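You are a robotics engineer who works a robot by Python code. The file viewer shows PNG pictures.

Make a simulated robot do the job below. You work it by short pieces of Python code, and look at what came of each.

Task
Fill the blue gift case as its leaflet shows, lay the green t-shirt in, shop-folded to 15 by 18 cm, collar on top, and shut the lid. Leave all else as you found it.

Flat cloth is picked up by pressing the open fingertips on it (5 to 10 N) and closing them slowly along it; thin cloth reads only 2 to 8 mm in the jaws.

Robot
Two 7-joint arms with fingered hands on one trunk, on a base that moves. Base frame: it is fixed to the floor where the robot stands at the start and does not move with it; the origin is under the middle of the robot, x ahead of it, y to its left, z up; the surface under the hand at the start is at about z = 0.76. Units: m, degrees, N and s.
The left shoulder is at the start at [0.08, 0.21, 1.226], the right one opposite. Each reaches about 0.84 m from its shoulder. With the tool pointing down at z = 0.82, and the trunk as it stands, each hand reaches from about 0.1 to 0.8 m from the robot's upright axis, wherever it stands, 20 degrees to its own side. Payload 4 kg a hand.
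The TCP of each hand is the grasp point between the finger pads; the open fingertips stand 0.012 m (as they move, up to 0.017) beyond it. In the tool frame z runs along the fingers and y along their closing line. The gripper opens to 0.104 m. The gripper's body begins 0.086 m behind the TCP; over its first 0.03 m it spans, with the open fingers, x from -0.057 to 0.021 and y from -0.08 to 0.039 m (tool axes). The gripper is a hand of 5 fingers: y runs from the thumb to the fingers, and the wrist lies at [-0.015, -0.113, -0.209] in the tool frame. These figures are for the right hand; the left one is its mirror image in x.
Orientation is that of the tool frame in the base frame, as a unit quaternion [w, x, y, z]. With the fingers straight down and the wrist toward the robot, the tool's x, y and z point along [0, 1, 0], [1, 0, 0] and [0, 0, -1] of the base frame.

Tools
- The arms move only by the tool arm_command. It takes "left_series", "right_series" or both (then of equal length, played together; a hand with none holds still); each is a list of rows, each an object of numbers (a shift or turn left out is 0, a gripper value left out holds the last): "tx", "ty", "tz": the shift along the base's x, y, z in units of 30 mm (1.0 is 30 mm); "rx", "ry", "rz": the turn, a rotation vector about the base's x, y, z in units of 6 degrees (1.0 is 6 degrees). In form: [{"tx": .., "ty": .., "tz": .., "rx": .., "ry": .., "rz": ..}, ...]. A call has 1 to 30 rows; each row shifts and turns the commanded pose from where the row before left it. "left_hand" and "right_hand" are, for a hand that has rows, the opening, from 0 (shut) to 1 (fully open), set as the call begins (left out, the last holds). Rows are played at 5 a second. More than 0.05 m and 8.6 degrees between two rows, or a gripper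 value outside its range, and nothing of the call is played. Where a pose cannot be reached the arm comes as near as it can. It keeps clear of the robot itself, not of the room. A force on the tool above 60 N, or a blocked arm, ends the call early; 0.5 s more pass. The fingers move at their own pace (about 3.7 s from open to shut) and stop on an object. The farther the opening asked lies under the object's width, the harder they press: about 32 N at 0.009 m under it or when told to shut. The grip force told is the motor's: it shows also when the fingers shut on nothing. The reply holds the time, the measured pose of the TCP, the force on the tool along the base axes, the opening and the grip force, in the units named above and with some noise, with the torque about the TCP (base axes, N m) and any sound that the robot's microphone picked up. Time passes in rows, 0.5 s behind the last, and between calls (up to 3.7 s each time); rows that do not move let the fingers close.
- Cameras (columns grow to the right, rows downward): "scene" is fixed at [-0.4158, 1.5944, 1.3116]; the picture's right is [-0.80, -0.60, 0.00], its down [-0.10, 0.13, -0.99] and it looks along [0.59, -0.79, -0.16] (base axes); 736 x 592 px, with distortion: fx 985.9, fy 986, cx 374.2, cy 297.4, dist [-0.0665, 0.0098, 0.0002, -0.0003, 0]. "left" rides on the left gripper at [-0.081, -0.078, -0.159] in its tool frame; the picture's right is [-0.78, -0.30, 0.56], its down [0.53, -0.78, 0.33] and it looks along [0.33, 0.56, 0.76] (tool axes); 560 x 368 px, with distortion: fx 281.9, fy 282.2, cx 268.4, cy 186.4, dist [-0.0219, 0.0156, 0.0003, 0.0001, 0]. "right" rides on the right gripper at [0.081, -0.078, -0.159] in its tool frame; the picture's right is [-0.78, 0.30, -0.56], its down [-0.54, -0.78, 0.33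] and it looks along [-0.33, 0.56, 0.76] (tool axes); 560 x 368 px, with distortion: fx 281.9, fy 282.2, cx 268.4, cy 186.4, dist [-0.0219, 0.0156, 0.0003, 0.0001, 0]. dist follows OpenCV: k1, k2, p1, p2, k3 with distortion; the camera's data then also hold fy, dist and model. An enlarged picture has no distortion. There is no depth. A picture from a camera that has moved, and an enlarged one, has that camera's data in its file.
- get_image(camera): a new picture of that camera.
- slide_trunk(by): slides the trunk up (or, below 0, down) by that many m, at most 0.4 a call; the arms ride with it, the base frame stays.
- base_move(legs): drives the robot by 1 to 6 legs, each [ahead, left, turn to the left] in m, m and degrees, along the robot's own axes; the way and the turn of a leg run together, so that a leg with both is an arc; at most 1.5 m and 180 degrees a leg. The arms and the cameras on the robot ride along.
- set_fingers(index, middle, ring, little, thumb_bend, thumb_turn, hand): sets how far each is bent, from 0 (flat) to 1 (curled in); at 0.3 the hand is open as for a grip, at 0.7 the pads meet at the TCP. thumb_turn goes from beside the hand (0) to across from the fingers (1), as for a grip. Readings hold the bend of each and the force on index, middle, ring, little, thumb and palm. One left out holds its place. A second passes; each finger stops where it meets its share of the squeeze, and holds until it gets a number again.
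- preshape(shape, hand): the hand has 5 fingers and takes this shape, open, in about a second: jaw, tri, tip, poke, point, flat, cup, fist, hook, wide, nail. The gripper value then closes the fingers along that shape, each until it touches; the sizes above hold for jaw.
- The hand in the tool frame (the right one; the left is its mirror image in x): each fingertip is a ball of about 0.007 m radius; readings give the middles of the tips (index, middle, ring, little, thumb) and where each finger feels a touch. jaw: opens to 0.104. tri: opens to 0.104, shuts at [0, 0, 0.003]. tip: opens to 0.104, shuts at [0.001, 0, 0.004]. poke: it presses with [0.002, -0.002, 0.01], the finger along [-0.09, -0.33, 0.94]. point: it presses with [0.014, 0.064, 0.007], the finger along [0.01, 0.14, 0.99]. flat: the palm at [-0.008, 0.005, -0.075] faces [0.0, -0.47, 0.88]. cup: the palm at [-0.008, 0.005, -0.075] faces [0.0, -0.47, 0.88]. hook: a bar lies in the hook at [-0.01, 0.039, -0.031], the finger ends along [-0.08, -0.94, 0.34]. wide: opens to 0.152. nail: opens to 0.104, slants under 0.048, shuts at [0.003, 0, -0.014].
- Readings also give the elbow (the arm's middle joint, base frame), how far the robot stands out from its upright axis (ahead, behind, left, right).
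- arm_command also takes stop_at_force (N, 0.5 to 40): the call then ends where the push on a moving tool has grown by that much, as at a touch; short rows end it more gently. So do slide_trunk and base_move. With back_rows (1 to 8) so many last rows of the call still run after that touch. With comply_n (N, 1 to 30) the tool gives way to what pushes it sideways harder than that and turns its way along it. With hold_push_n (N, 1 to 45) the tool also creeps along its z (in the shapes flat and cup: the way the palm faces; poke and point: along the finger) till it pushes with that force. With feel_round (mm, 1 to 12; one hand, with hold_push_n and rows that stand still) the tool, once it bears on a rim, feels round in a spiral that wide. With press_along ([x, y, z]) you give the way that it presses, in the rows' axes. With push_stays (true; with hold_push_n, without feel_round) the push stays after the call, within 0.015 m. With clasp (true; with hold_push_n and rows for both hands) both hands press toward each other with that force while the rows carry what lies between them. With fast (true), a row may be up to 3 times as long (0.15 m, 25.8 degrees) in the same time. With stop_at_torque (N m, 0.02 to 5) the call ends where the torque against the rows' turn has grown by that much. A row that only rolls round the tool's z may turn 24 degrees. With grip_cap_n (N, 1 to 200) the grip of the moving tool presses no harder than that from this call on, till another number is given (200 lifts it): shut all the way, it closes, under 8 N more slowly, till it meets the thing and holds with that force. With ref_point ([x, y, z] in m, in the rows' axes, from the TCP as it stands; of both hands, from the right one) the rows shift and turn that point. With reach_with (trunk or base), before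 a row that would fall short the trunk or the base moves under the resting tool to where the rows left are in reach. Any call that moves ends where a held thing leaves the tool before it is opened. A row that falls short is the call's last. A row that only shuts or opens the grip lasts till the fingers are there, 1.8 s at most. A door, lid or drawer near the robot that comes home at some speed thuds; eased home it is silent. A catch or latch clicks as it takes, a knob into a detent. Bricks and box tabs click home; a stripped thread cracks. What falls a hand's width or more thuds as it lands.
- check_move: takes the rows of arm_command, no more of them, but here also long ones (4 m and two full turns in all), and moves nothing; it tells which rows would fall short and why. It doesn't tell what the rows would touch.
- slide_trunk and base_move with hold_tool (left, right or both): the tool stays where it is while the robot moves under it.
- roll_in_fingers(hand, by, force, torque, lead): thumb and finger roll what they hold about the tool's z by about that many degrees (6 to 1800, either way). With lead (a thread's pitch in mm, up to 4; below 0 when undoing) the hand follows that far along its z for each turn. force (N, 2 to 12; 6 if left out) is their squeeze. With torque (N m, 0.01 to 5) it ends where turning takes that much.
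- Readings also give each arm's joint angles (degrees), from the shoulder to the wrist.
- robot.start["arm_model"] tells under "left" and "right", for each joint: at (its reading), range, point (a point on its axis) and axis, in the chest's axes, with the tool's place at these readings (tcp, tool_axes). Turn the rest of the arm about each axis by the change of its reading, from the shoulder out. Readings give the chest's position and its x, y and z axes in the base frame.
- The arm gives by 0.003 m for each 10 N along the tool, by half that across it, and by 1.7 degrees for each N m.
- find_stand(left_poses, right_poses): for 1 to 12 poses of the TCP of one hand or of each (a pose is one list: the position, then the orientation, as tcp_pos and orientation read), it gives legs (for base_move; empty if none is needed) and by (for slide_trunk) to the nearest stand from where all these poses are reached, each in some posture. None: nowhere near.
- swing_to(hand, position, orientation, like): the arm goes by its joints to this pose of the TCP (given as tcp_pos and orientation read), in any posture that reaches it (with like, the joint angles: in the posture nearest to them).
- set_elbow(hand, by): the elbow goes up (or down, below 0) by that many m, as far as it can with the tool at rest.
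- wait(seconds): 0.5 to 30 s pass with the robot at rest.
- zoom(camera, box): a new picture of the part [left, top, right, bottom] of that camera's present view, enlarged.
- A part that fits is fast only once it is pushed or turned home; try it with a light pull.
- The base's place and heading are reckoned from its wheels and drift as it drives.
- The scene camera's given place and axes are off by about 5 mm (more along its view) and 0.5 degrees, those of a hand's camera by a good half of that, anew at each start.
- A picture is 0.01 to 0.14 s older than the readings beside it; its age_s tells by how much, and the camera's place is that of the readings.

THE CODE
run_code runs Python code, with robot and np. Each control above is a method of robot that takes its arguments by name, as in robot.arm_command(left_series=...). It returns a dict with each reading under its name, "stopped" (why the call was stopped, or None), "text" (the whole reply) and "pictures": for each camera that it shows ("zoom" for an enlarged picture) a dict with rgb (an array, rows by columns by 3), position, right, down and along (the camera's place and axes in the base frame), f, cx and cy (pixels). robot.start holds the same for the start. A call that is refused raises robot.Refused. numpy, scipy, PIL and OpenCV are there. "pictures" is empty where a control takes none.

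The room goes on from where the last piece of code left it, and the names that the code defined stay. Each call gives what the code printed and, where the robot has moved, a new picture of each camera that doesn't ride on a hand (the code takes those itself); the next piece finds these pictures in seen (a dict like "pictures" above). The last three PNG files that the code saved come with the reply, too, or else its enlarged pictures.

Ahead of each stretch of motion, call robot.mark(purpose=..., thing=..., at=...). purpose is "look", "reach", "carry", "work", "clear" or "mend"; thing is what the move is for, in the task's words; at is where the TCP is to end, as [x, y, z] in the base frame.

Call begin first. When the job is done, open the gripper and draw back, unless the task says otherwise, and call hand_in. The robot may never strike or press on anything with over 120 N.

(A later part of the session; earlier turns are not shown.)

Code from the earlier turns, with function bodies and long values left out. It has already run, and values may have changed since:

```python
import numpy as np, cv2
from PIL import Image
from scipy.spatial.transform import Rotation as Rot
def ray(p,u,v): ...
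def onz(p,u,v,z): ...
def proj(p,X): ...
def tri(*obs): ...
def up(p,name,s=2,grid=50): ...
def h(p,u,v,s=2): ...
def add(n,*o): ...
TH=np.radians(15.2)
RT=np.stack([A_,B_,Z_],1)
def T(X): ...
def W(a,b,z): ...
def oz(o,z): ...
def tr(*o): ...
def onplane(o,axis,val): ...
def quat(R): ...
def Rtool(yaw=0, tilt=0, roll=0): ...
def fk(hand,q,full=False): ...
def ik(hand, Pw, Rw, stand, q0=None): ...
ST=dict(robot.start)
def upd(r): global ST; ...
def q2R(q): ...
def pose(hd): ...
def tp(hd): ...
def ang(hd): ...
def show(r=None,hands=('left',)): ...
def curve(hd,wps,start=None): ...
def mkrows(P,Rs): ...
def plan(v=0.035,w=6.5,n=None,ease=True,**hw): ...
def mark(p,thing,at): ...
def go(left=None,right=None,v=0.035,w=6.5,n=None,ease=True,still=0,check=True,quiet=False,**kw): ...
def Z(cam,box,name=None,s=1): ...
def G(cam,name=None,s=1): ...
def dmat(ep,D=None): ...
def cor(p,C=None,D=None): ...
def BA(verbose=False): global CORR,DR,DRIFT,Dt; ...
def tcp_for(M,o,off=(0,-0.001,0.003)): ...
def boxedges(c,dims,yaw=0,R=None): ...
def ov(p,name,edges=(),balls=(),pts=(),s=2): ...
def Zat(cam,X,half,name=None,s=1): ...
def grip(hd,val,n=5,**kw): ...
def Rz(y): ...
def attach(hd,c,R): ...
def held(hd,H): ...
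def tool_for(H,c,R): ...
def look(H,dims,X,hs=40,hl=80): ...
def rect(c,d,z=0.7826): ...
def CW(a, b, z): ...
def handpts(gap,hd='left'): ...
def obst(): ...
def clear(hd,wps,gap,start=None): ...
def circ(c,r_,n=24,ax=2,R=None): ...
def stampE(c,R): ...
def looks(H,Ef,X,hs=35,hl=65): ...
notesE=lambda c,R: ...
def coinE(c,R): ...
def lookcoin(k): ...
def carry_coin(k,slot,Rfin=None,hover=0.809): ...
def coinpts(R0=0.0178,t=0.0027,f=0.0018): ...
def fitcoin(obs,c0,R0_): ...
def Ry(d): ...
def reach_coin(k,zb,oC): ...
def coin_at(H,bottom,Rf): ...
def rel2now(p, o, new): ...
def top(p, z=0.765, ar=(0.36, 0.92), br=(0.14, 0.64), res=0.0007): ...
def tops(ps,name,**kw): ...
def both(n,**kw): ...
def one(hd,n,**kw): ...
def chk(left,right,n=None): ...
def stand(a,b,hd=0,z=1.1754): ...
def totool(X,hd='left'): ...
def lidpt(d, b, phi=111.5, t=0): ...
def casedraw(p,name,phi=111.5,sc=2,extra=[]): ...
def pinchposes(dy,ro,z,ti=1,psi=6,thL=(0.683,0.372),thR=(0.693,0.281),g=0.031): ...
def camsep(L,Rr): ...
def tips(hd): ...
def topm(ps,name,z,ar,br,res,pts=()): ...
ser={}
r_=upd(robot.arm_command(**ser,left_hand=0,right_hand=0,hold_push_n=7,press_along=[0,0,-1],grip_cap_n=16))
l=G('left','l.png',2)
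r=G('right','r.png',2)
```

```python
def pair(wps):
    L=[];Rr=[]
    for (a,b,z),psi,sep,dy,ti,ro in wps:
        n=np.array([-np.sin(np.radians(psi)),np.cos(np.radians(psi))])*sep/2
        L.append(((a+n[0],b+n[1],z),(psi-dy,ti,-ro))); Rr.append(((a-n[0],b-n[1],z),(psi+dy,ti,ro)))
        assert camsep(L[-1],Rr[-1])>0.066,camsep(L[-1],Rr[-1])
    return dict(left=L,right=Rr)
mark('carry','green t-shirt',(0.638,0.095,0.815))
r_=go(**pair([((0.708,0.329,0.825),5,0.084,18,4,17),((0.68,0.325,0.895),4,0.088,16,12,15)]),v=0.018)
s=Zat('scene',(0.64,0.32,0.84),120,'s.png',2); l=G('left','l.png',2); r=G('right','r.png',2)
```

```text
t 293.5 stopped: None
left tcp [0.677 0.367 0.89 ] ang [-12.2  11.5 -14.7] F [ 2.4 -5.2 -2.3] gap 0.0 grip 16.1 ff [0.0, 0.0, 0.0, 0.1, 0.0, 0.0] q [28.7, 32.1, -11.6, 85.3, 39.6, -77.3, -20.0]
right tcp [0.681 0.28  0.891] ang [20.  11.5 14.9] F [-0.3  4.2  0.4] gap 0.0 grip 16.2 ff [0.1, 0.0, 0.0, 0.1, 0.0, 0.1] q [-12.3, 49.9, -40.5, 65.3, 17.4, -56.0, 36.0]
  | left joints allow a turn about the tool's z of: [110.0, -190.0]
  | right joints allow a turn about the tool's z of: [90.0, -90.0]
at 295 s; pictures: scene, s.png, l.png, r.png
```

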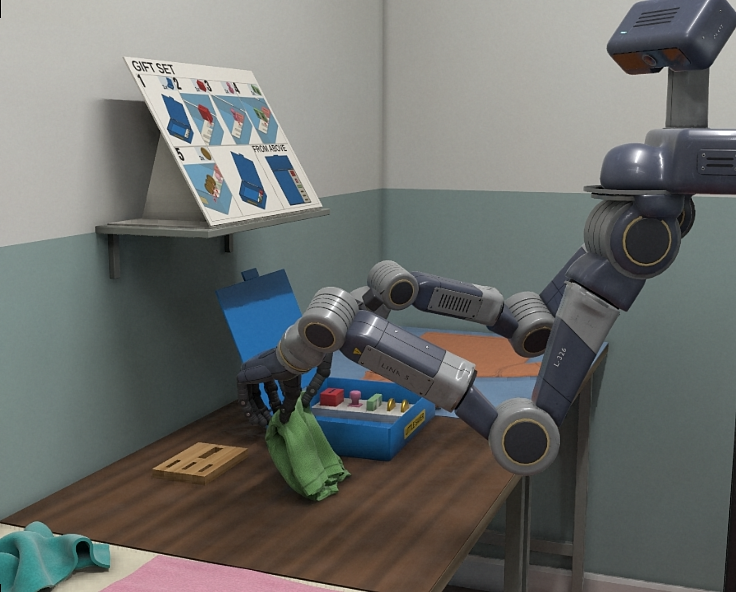

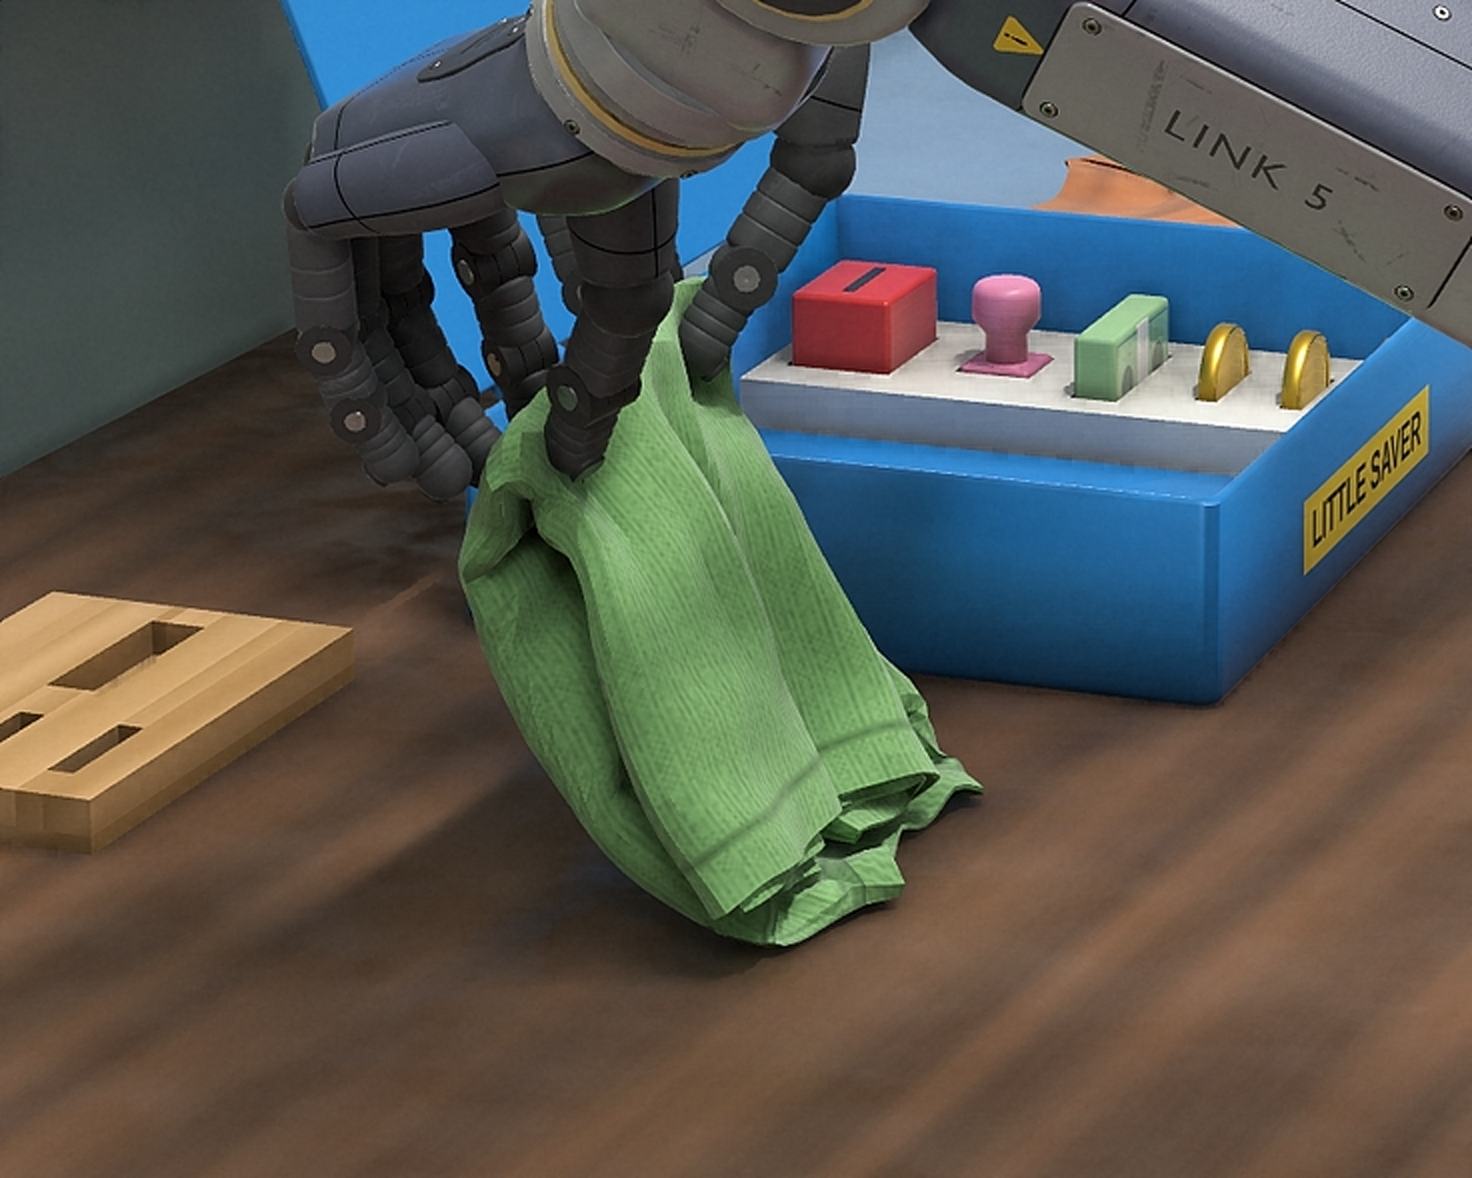

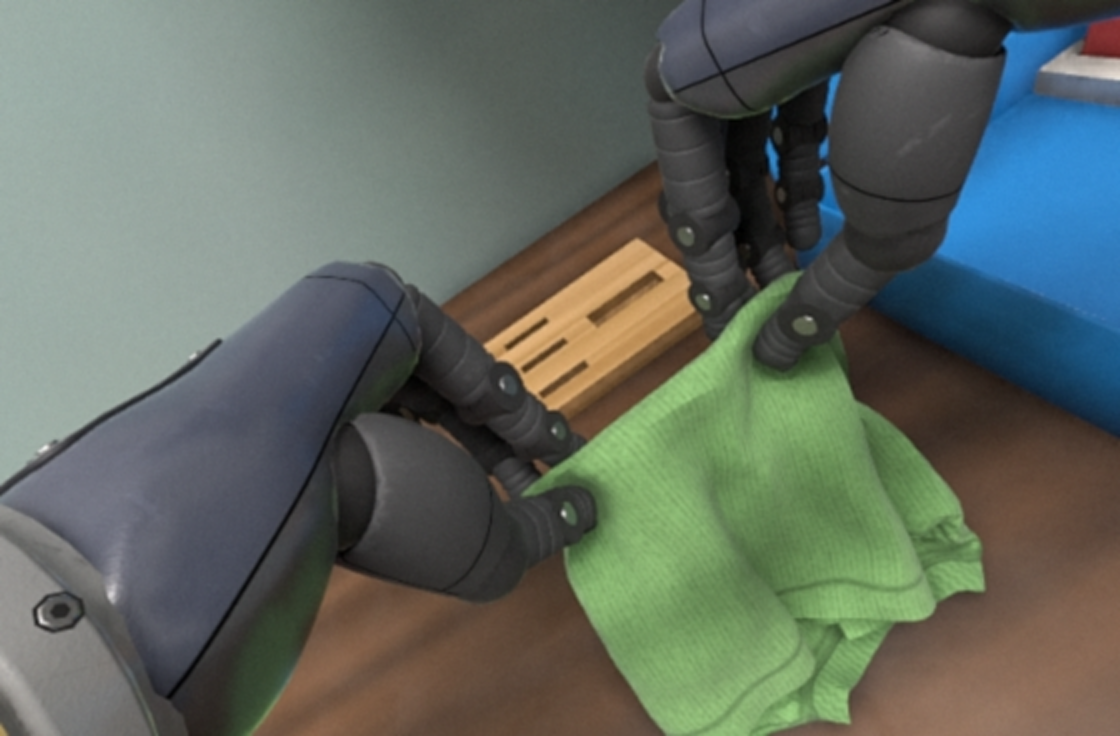

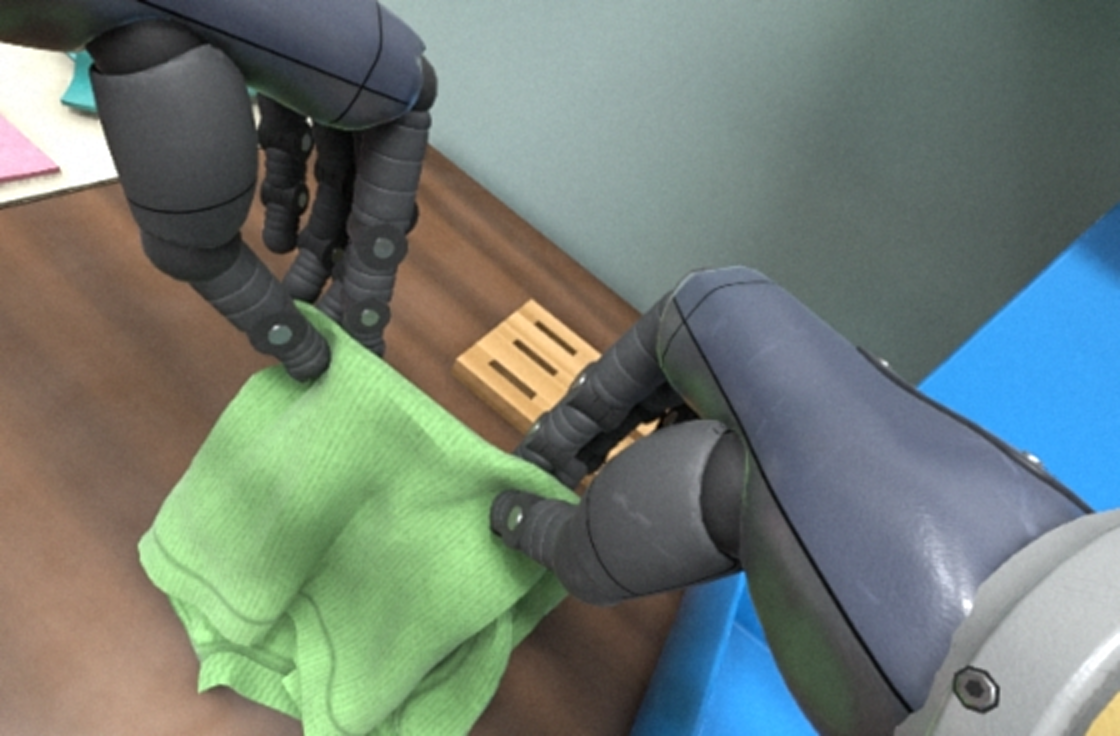

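```python
pw=pair([((0.655,0.32,0.965),3,0.086,15,18,14),((0.665,0.265,1.028),3,0.086,14,22,13),((0.715,0.13,1.035),2.3,0.086,14,26,12),((0.755,0.054,1.012),2.3,0.086,14,28,12)])
print(clear('left',pw['left'],0.0)); print(clear('right',pw['right'],0.0))
r_=go(**pw,v=0.022)
s=Zat('scene',(0.72,0.06,0.90),120,'s.png',2); l=G('left','l.png',2); r=G('right','r.png',2)
```

```text
{'lid': (0.095, 1.0, 26), 'shelf': (0.057, 1.0, 17), 'wall': (0.221, 1.0, 26), 'rim': (0.183, 1.0, 4)}
{'lid': (0.095, 1.0, 26), 'shelf': (0.05, 1.0, 17), 'wall': (0.216, 1.0, 26), 'rim': (0.105, 0.0, 27)}
t 301.3 stopped: None
left tcp [0.753 0.096 1.012] ang [-11.9  28.  -12.1] F [ 0.4 -3.1 -1.6] gap 0.0 grip 16.1 ff [0.1, 0.0, 0.0, 0.0, 0.0, 0.0] q [-3.1, 46.2, -22.6, 82.1, 10.8, -58.8, 19.6]
right tcp [0.757 0.01  1.012] ang [16.1 28.2 12. ] F [1.2 3.  1.9] gap 0.0 grip 16.2 ff [0.1, 0.0, 0.0, 0.0, 0.0, 0.0] q [21.9, 47.3, -32.7, 84.3, 37.6, -57.5, 3.0]
  | left joints allow a turn about the tool's z of: [120.0, -130.0]
  | right joints allow a turn about the tool's z of: [160.0, -110.0]
at 302 s; pictures: scene, s.png, l.png, r.png
```

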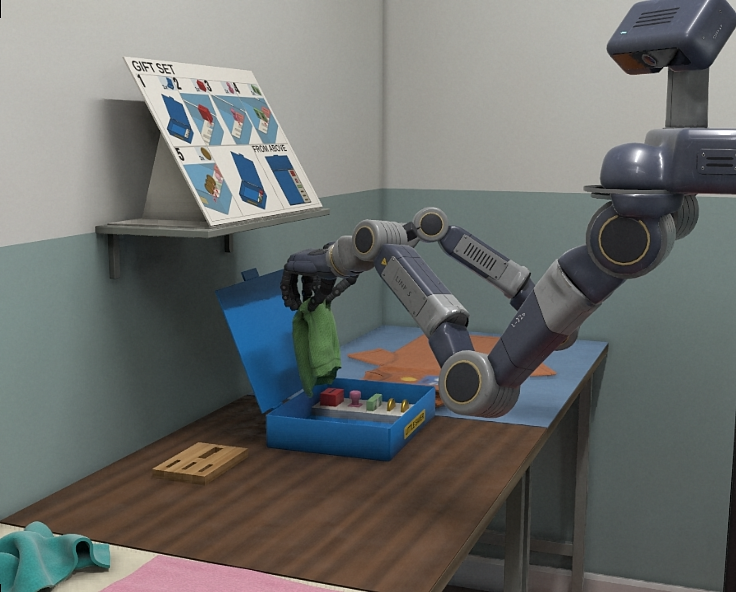

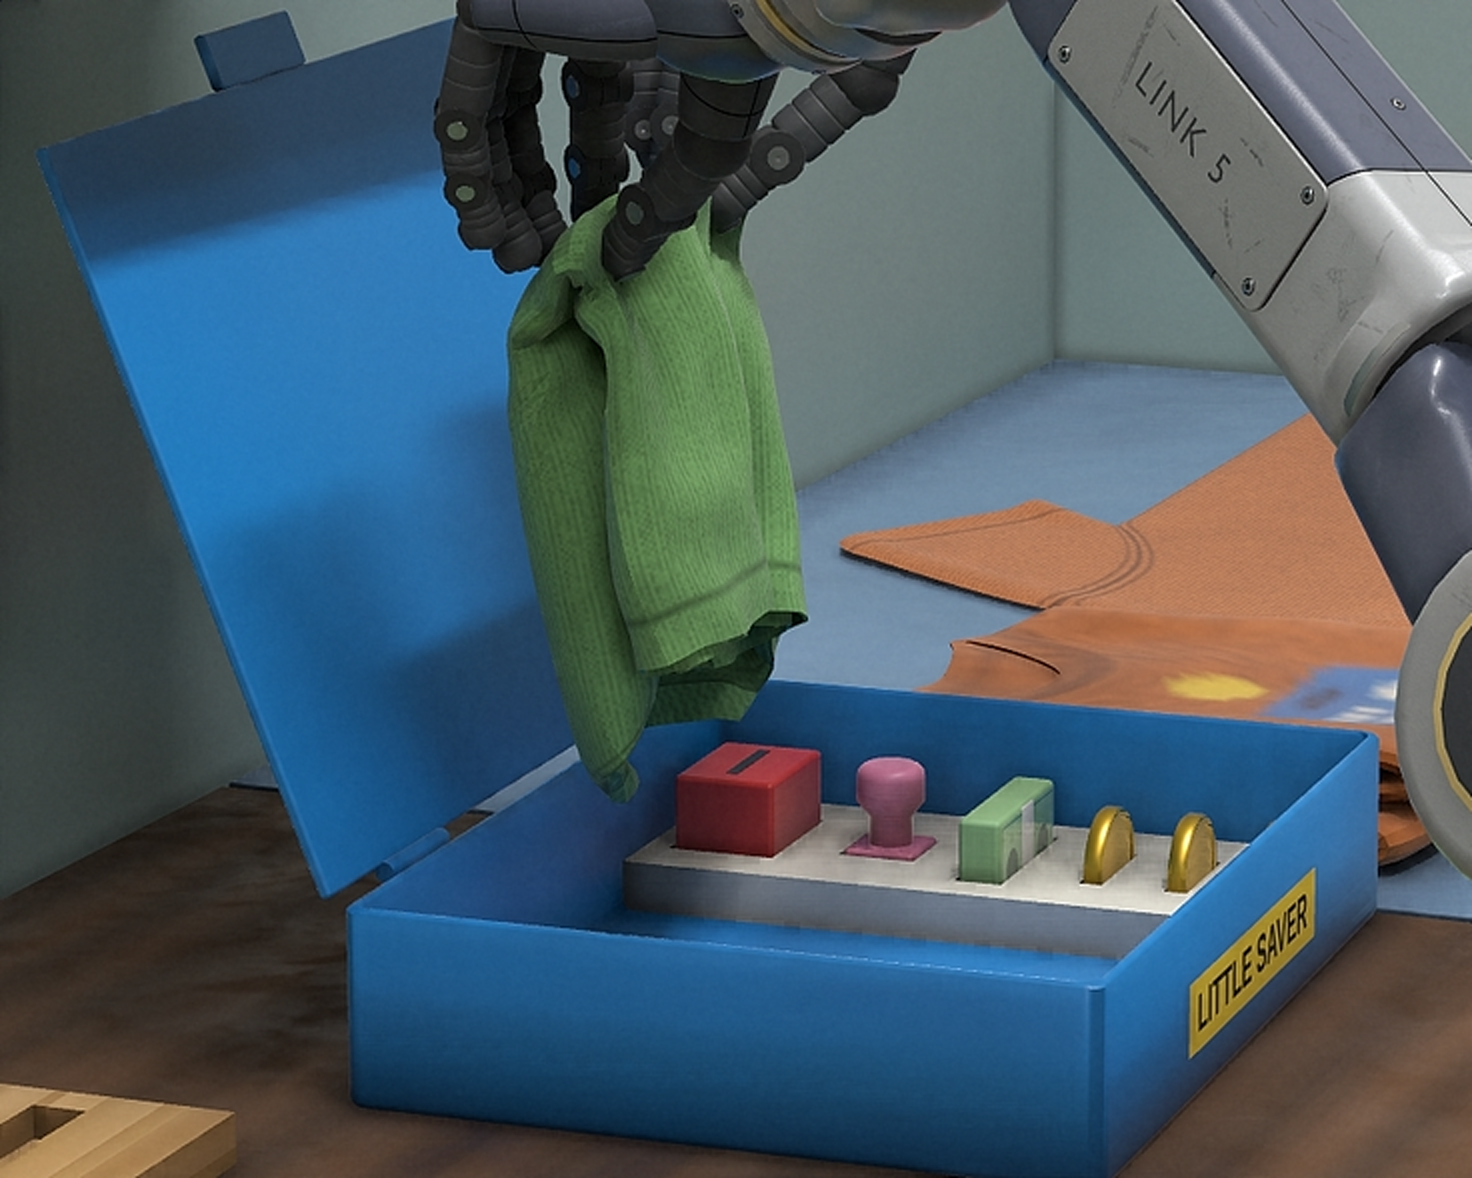

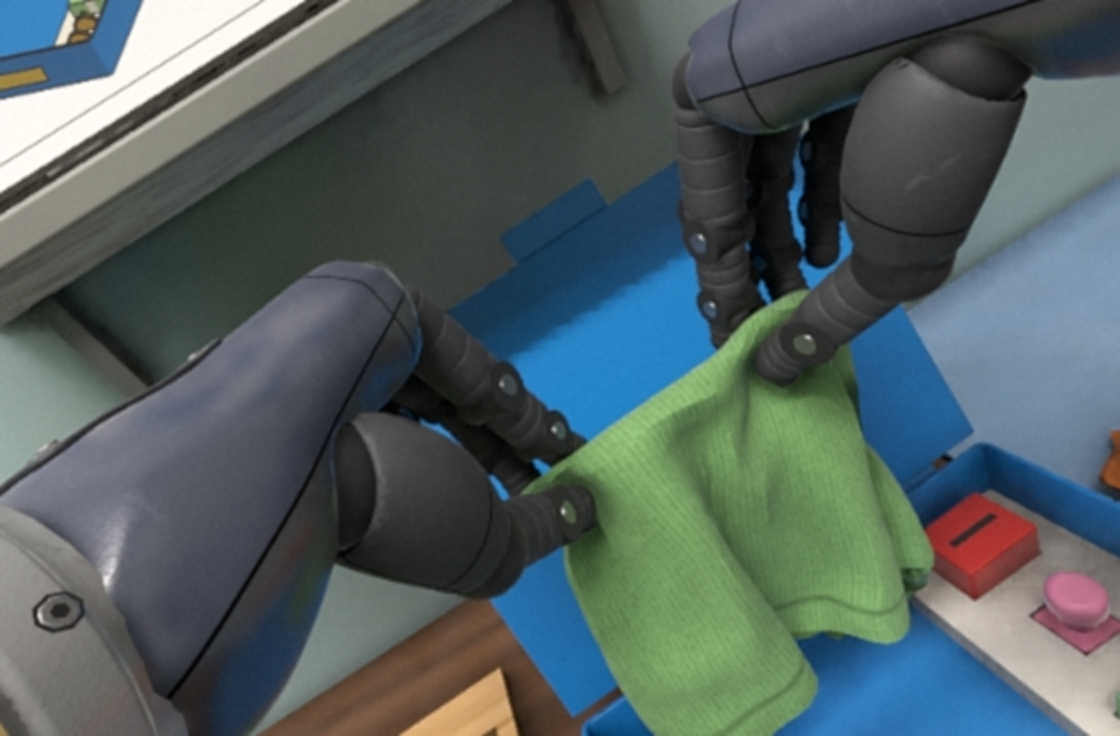

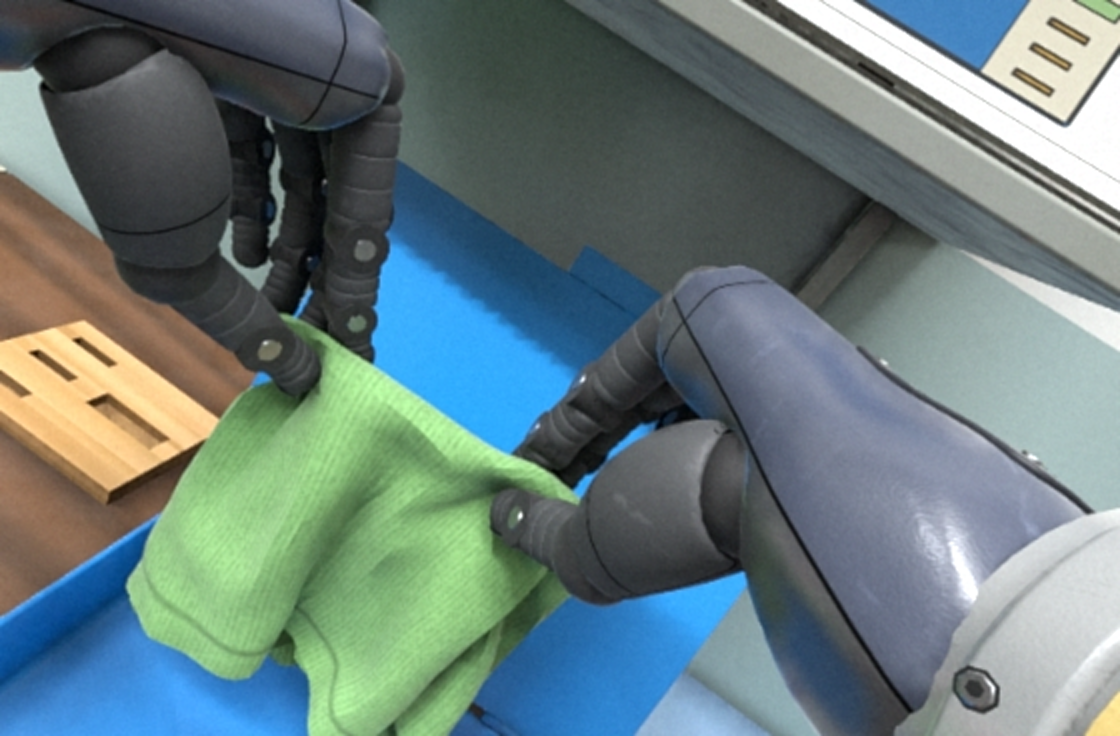

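```python
print('hemL',tr(h(s,640,670),h(r,130,590)))
print('hemR',tr(h(s,806,620),h(l,900,640)))
print('hem mid ridge',tr(h(l,815,690),h(r,245,678)))
print('shoulder R',tr(h(s,775,660),h(l,925,585)))
for nm,uv,bs in [('collarL',(622,802),(0.08,0.10)),('collarR',(742,720),(-0.01,0.01)),('farL',(508,380),(0.11,0.12))]:
    print(nm,[onplane(h(s,*uv),1,b) for b in bs])
print([onplane(h(l,933,560),0,a) for a in (0.75,0.76,0.77)])
```

```text
hemL (array([0.723, 0.115, 0.886]), [0.006, 0.006])
hemR (array([0.717, 0.018, 0.882]), [0.001, 0.001])
hem mid ridge (array([0.721, 0.055, 0.878]), [0.0009, 0.0009])
shoulder R (array([ 0.741, -0.015,  0.859]), [0.0014, 0.0014])
collarL [array([0.751, 0.08 , 0.838]), array([0.742, 0.1  , 0.844])]
collarR [array([ 0.752, -0.01 ,  0.841]), array([0.743, 0.01 , 0.847])]
farL [array([0.772, 0.11 , 0.97 ]), array([0.767, 0.12 , 0.972])]
[array([ 0.75 , -0.029,  0.854]), array([ 0.76 , -0.037,  0.836]), array([ 0.77 , -0.044,  0.818])]
at 302 s; pictures: none, as the robot has not moved
```

```python
pw=pair([((0.778,0.061,0.985),2.3,0.086,14,31,12),((0.792,0.063,0.942),2.3,0.086,14,32,12),((0.777,0.063,0.922),2.3,0.086,14,33,12),((0.771,0.063,0.896),2.3,0.086,14,34,12)])
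print(clear('left',pw['left'],0.0)); print(clear('right',pw['right'],0.0))
r_=go(**pw,v=0.010)
s=Zat('scene',(0.72,0.06,0.85),100,'s.png',2); l=G('left','l.png',2); r=G('right','r.png',2)
```

```text
{'lid': (0.037, 0.63, 26), 'shelf': (0.056, 0.05, 17), 'wall': (0.186, 0.61, 26), 'rim': (0.068, 1.0, 4)}
{'lid': (0.037, 0.63, 26), 'shelf': (0.05, 0.0, 17), 'wall': (0.181, 0.61, 26), 'rim': (0.068, 1.0, 4)}
t 306.0 stopped: None
left tcp [0.77  0.106 0.896] ang [-11.5  33.9 -12. ] F [ 1.4 -1.9 -0.1] gap 0.0 grip 16.8 ff [0.0, 0.0, 0.1, 0.0, 0.1, 0.1] q [-2.0, 33.2, -22.8, 72.5, 7.4, -31.3, 15.7]
right tcp [0.772 0.02  0.895] ang [16.5 33.9 12.5] F [2.  1.7 0.7] gap 0.0 grip 16.0 ff [0.0, 0.1, 0.1, 0.1, 0.0, 0.0] q [22.5, 34.9, -36.4, 73.5, 44.8, -33.0, -14.6]
  | left joints allow a turn about the tool's z of: [120.0, -150.0]
  | right joints allow a turn about the tool's z of: [180.0, -110.0]
at 306 s; pictures: scene, s.png, l.png, r.png
```

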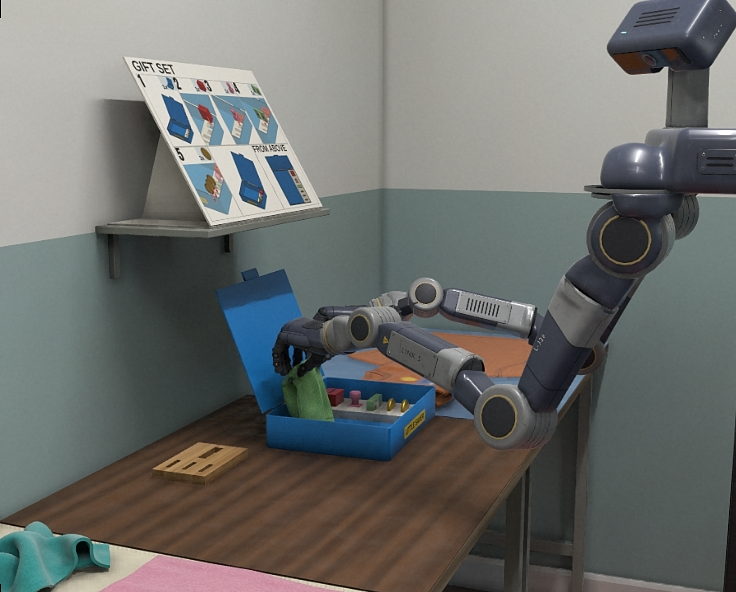

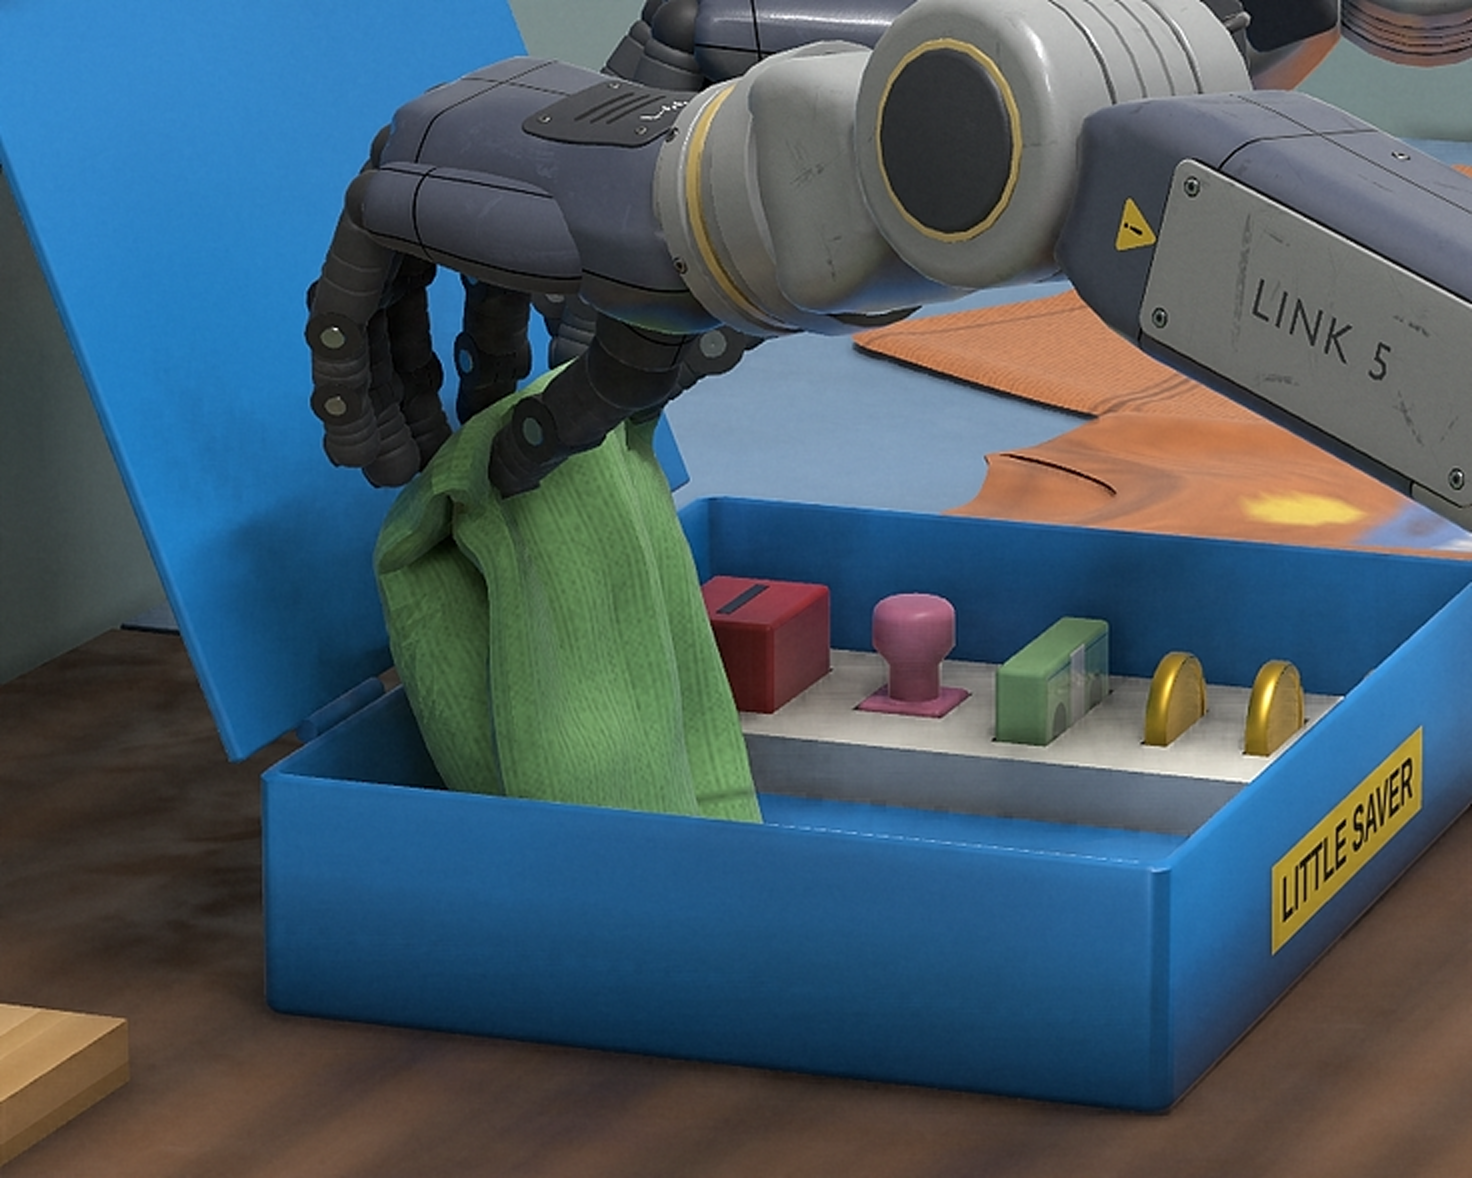

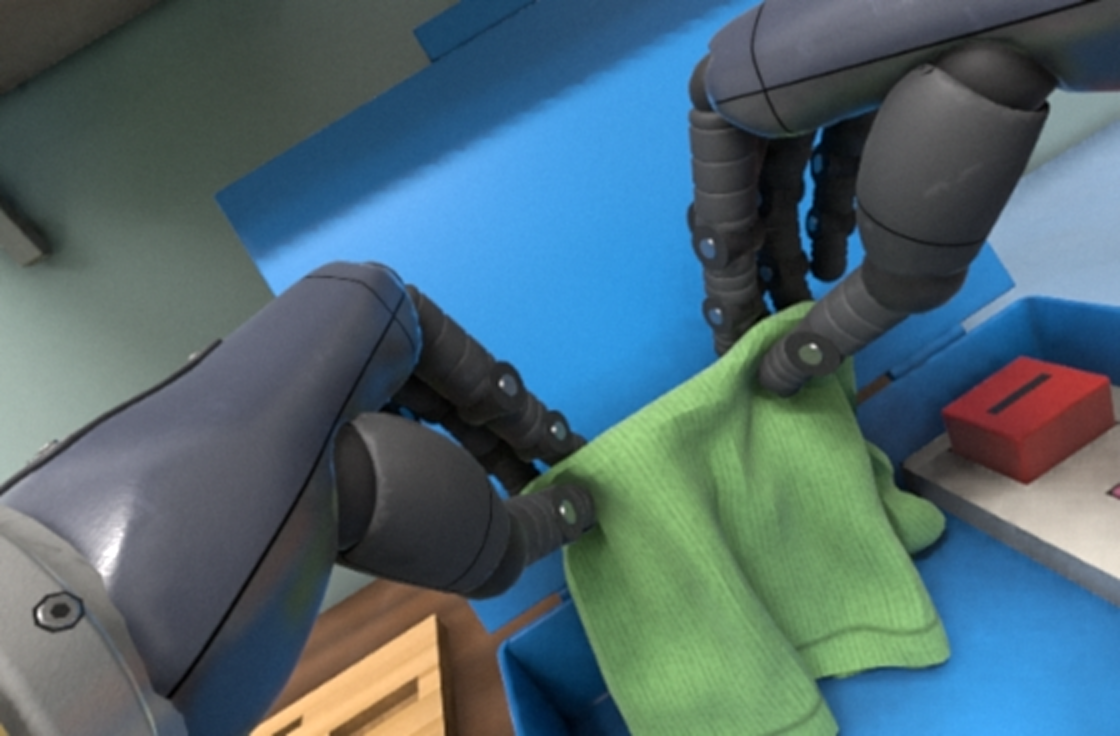

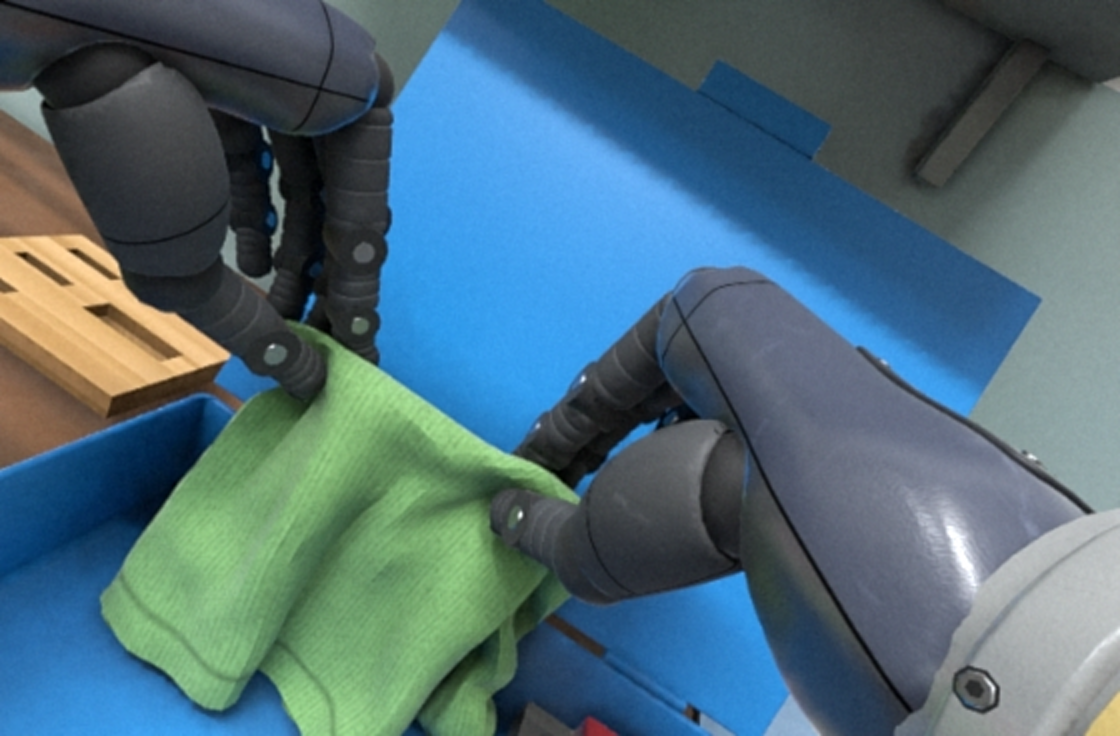

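```python
for nm,o_ in [('hemR corner',h(l,945,662)),('hemR mid',h(l,820,678)),('hemL corner',h(r,103,608)),('hem ridge',h(r,215,712)),('hem valley',h(r,260,672)),('collar knee R',h(l,935,545)),('knee R (r cam)',h(r,425,730))]:
    print(nm,oz(o_,0.768),oz(o_,0.775))
print(tr(h(l,820,678),h(r,260,672)))
```

```text
hemR corner [0.73  0.02  0.768] [0.726 0.023 0.775]
hemR mid [0.748 0.059 0.768] [0.744 0.06  0.775]
hemL corner [0.732 0.127 0.768] [0.728 0.123 0.775]
hem ridge [0.728 0.067 0.768] [0.725 0.066 0.775]
hem valley [0.749 0.066 0.768] [0.744 0.065 0.775]
collar knee R [ 0.769 -0.016  0.768] [ 0.764 -0.013  0.775]
knee R (r cam) [ 0.771 -0.002  0.768] [ 0.766 -0.001  0.775]
(array([0.736, 0.062, 0.787]), [0.0004, 0.0004])
at 306 s; pictures: none, as the robot has not moved
```

```python
pw=pair([((0.752,0.062,0.891),2.3,0.086,14,35,11),((0.72,0.061,0.886),2.3,0.086,14,36,10),((0.68,0.059,0.874),2.3,0.086,15,34,9),((0.645,0.058,0.856),2.3,0.086,15,31,8),((0.624,0.057,0.840),2.3,0.086,15,29,8)])
print(clear('left',pw['left'],0.0)); print(clear('right',pw['right'],0.0))
r_=go(**pw,v=0.011)
s=Zat('scene',(0.68,0.06,0.83),100,'s.png',2); l=G('left','l.png',2); r=G('right','r.png',2)
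```

```text
Traceback (most recent call last):
  File "code110", line 2, in <module>
    pw=pair([((0.752,0.062,0.891),2.3,0.086,14,35,11),((0.72,0.061,0.886),2.3,0.086,14,36,10),((0.68,0.059,0.874),2.3,0.086,15,34,9),((0.645,0.058,0.856),2.3,0.086,15,31,8),((0.624,0.057,0.840),2.3,0.086,15,29,8)])
  File "code105", line 7, in pair
    assert camsep(L[-1],Rr[-1])>0.066,camsep(L[-1],Rr[-1])
           ^^^^^^^^^^^^^^^^^^^^^^^^^^
AssertionError: 0.0638443297976543
at 306 s; pictures: none, as the robot has not moved
```

```python
pw=pair([((0.752,0.062,0.891),2.3,0.086,14,35,12),((0.72,0.061,0.886),2.3,0.086,14,36,12),((0.68,0.059,0.874),2.3,0.086,15,34,11),((0.645,0.058,0.856),2.3,0.086,15,31,11),((0.624,0.057,0.840),2.3,0.086,15,29,11)])
print(clear('left',pw['left'],0.0)); print(clear('right',pw['right'],0.0))
r_=go(**pw,v=0.011)
s=Zat('scene',(0.68,0.06,0.83),100,'s.png',2); l=G('left','l.png',2); r=G('right','r.png',2)
```

```text
{'lid': (0.042, 0.0, 26), 'shelf': (0.151, 0.0, 7), 'wall': (0.208, 0.0, 26), 'rim': (0.029, 1.0, 5)}
{'lid': (0.041, 0.0, 26), 'shelf': (0.15, 0.0, 7), 'wall': (0.203, 0.0, 26), 'rim': (0.029, 1.0, 5)}
t 310.2 stopped: None
left tcp [0.622 0.1   0.841] ang [-12.9  29.5 -11. ] F [ 3.1 -2.8 -0.8] gap 0.0 grip 16.1 ff [0.0, 0.0, 0.0, 0.0, 0.0, 0.0] q [-3.9, 6.7, -23.0, 96.8, -5.3, -35.9, 18.8]
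right tcp [0.626 0.014 0.841] ang [17.3 29.1 10.8] F [0.9 1.2 1.1] gap 0.0 grip 16.0 ff [0.0, 0.0, 0.0, 0.0, 0.0, 0.0] q [34.3, 4.2, -36.3, 100.1, 35.7, -43.4, -25.1]
  | left joints allow a turn about the tool's z of: [240.0, -210.0]
  | right joints allow a turn about the tool's z of: [140.0, -210.0]
at 312 s; pictures: scene, s.png, l.png, r.png
```

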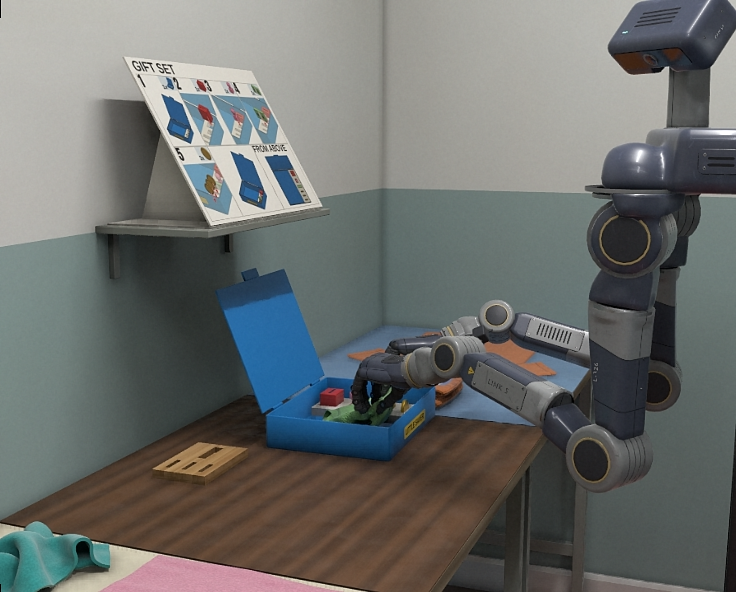

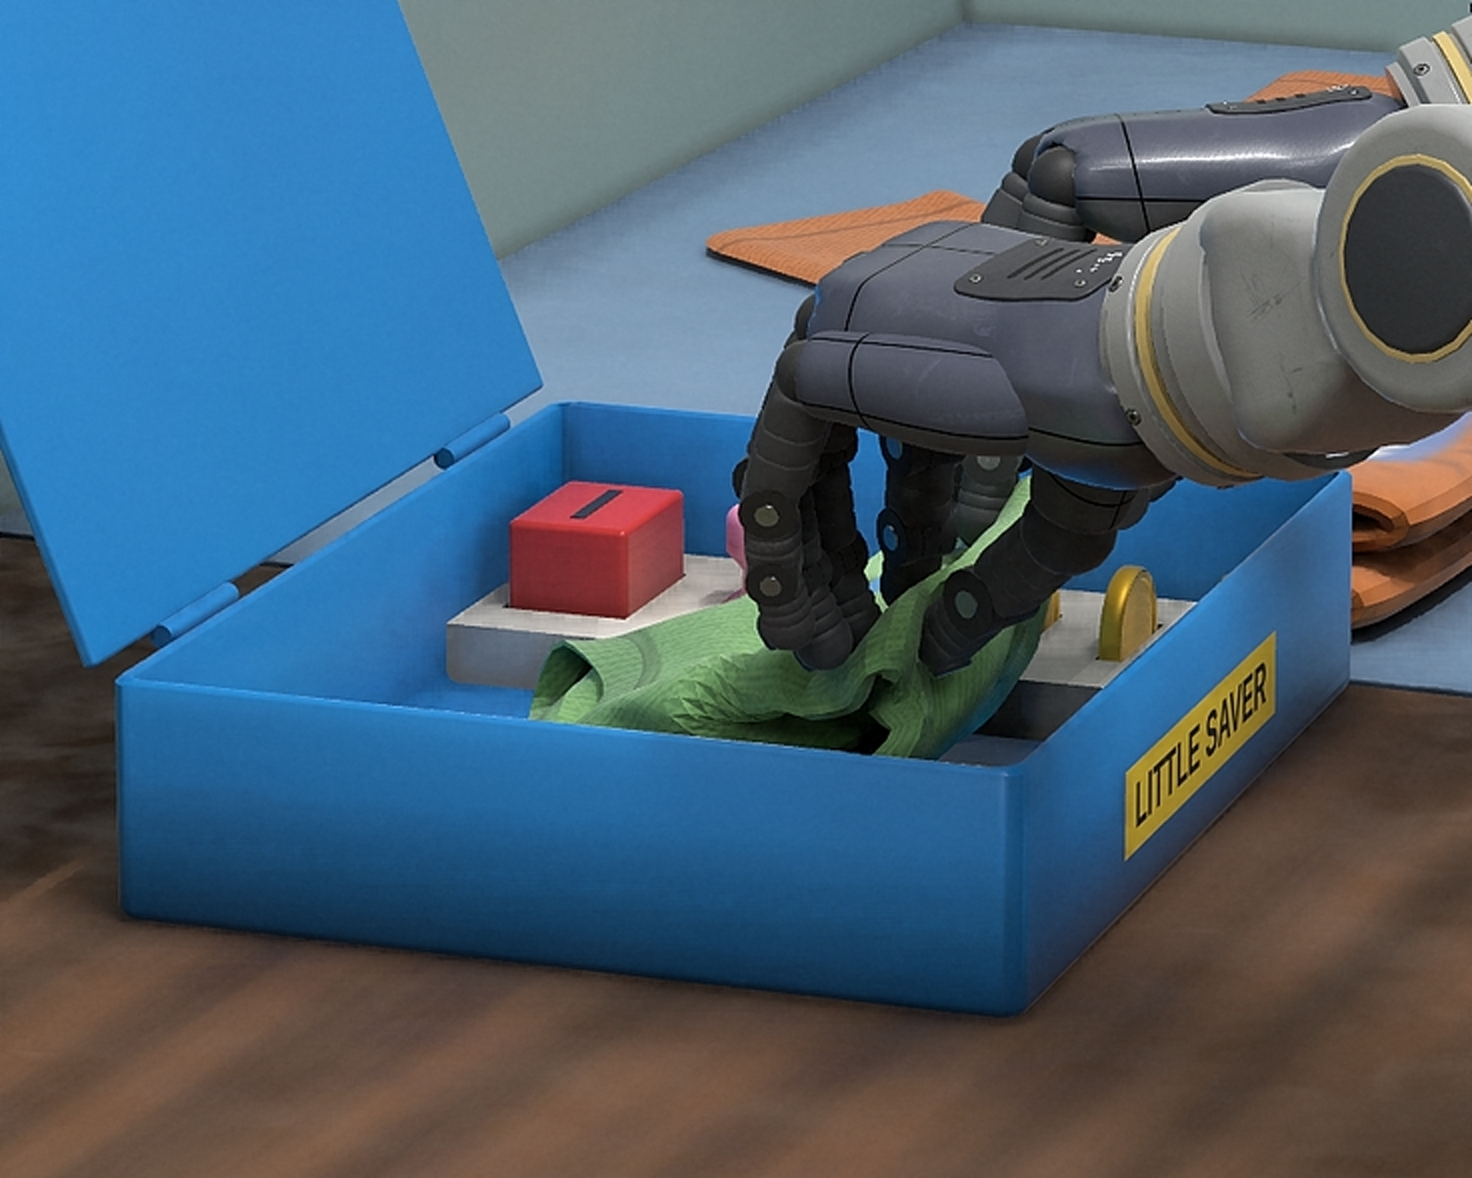

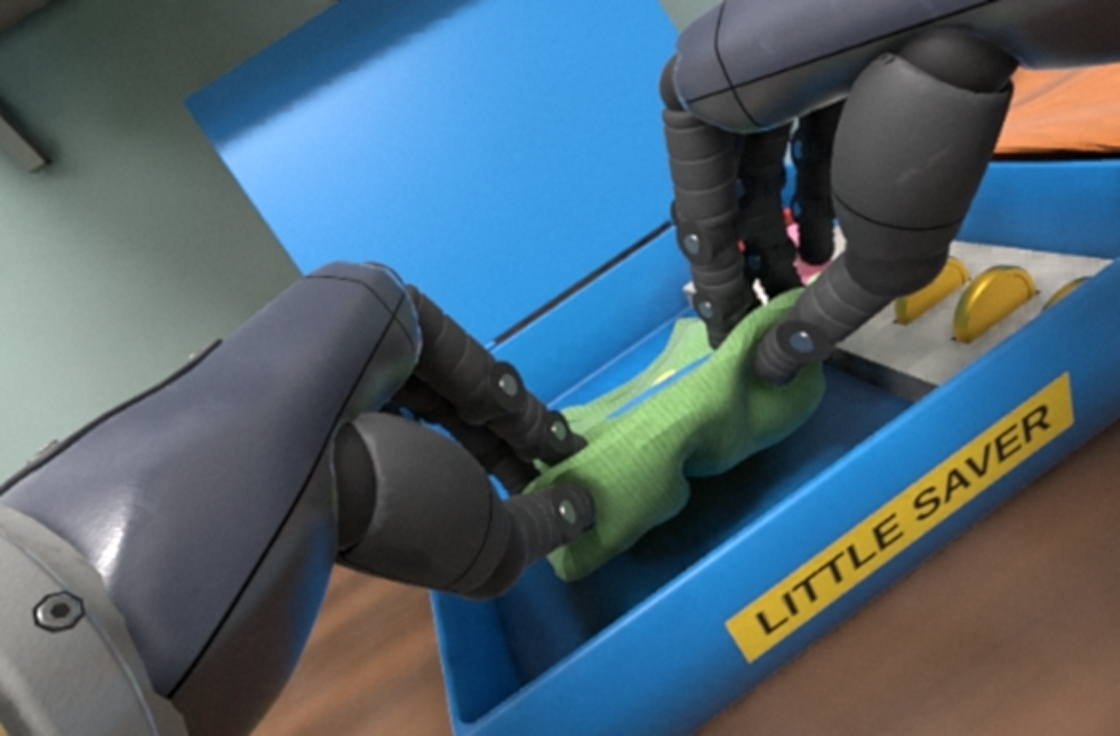

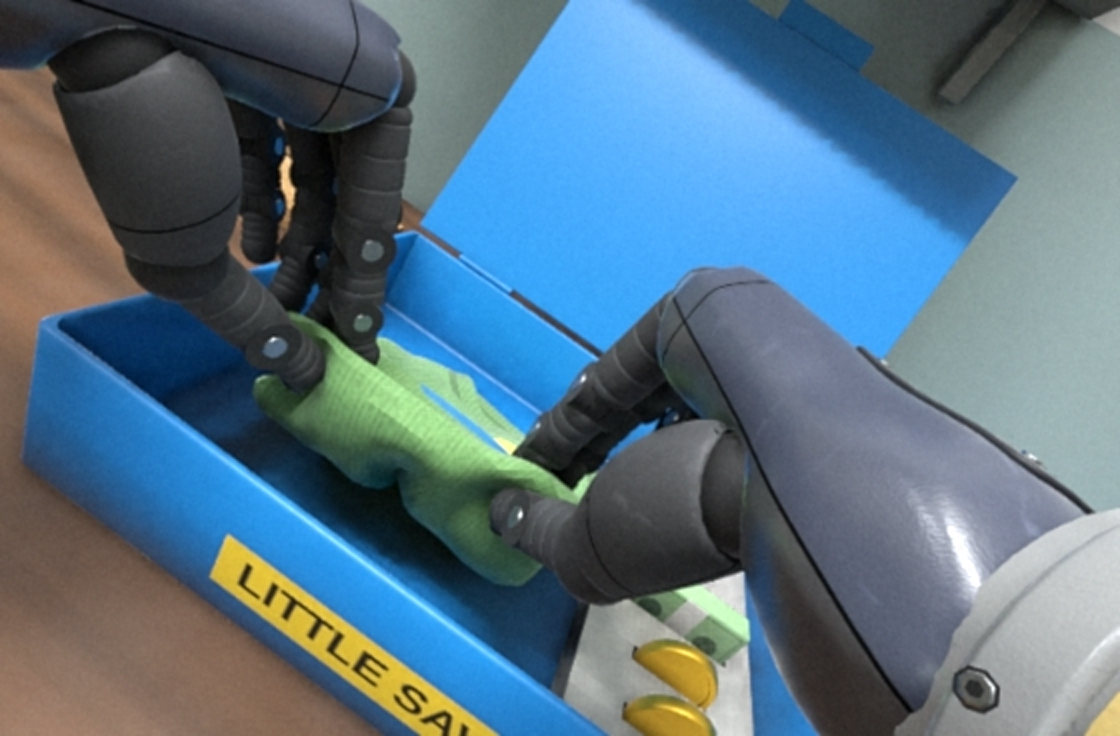

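```python
print('tipR',oz(h(l,680,320),0.78),oz(h(l,680,320),0.79),tr(h(l,680,320),h(s,562,642)))
print('tipL',oz(h(r,470,378),0.78),oz(h(r,470,378),0.79),tr(h(l,562,410),h(r,470,378)))
print('shoulderL',oz(h(r,382,340),0.78),oz(h(r,382,340),0.79))
print(tips('left')[4],tips('right')[4])
lz=Z('left',[250,130,430,300],'l.png',2); rz=Z('right',[120,140,300,300],'r.png',2)
```

```text
tipR [ 0.773 -0.012  0.78 ] [ 0.755 -0.007  0.79 ] (array([ 0.759, -0.008,  0.789]), [0.0013, 0.0013])
tipL [0.761 0.076 0.78 ] [0.744 0.073 0.79 ] (array([0.784, 0.081, 0.767]), [0.0001, 0.0001])
shoulderL [0.736 0.128 0.78 ] [0.721 0.121 0.79 ]
[0.61  0.098 0.832] [0.616 0.013 0.832]
at 317 s; pictures: l.png, r.png
```

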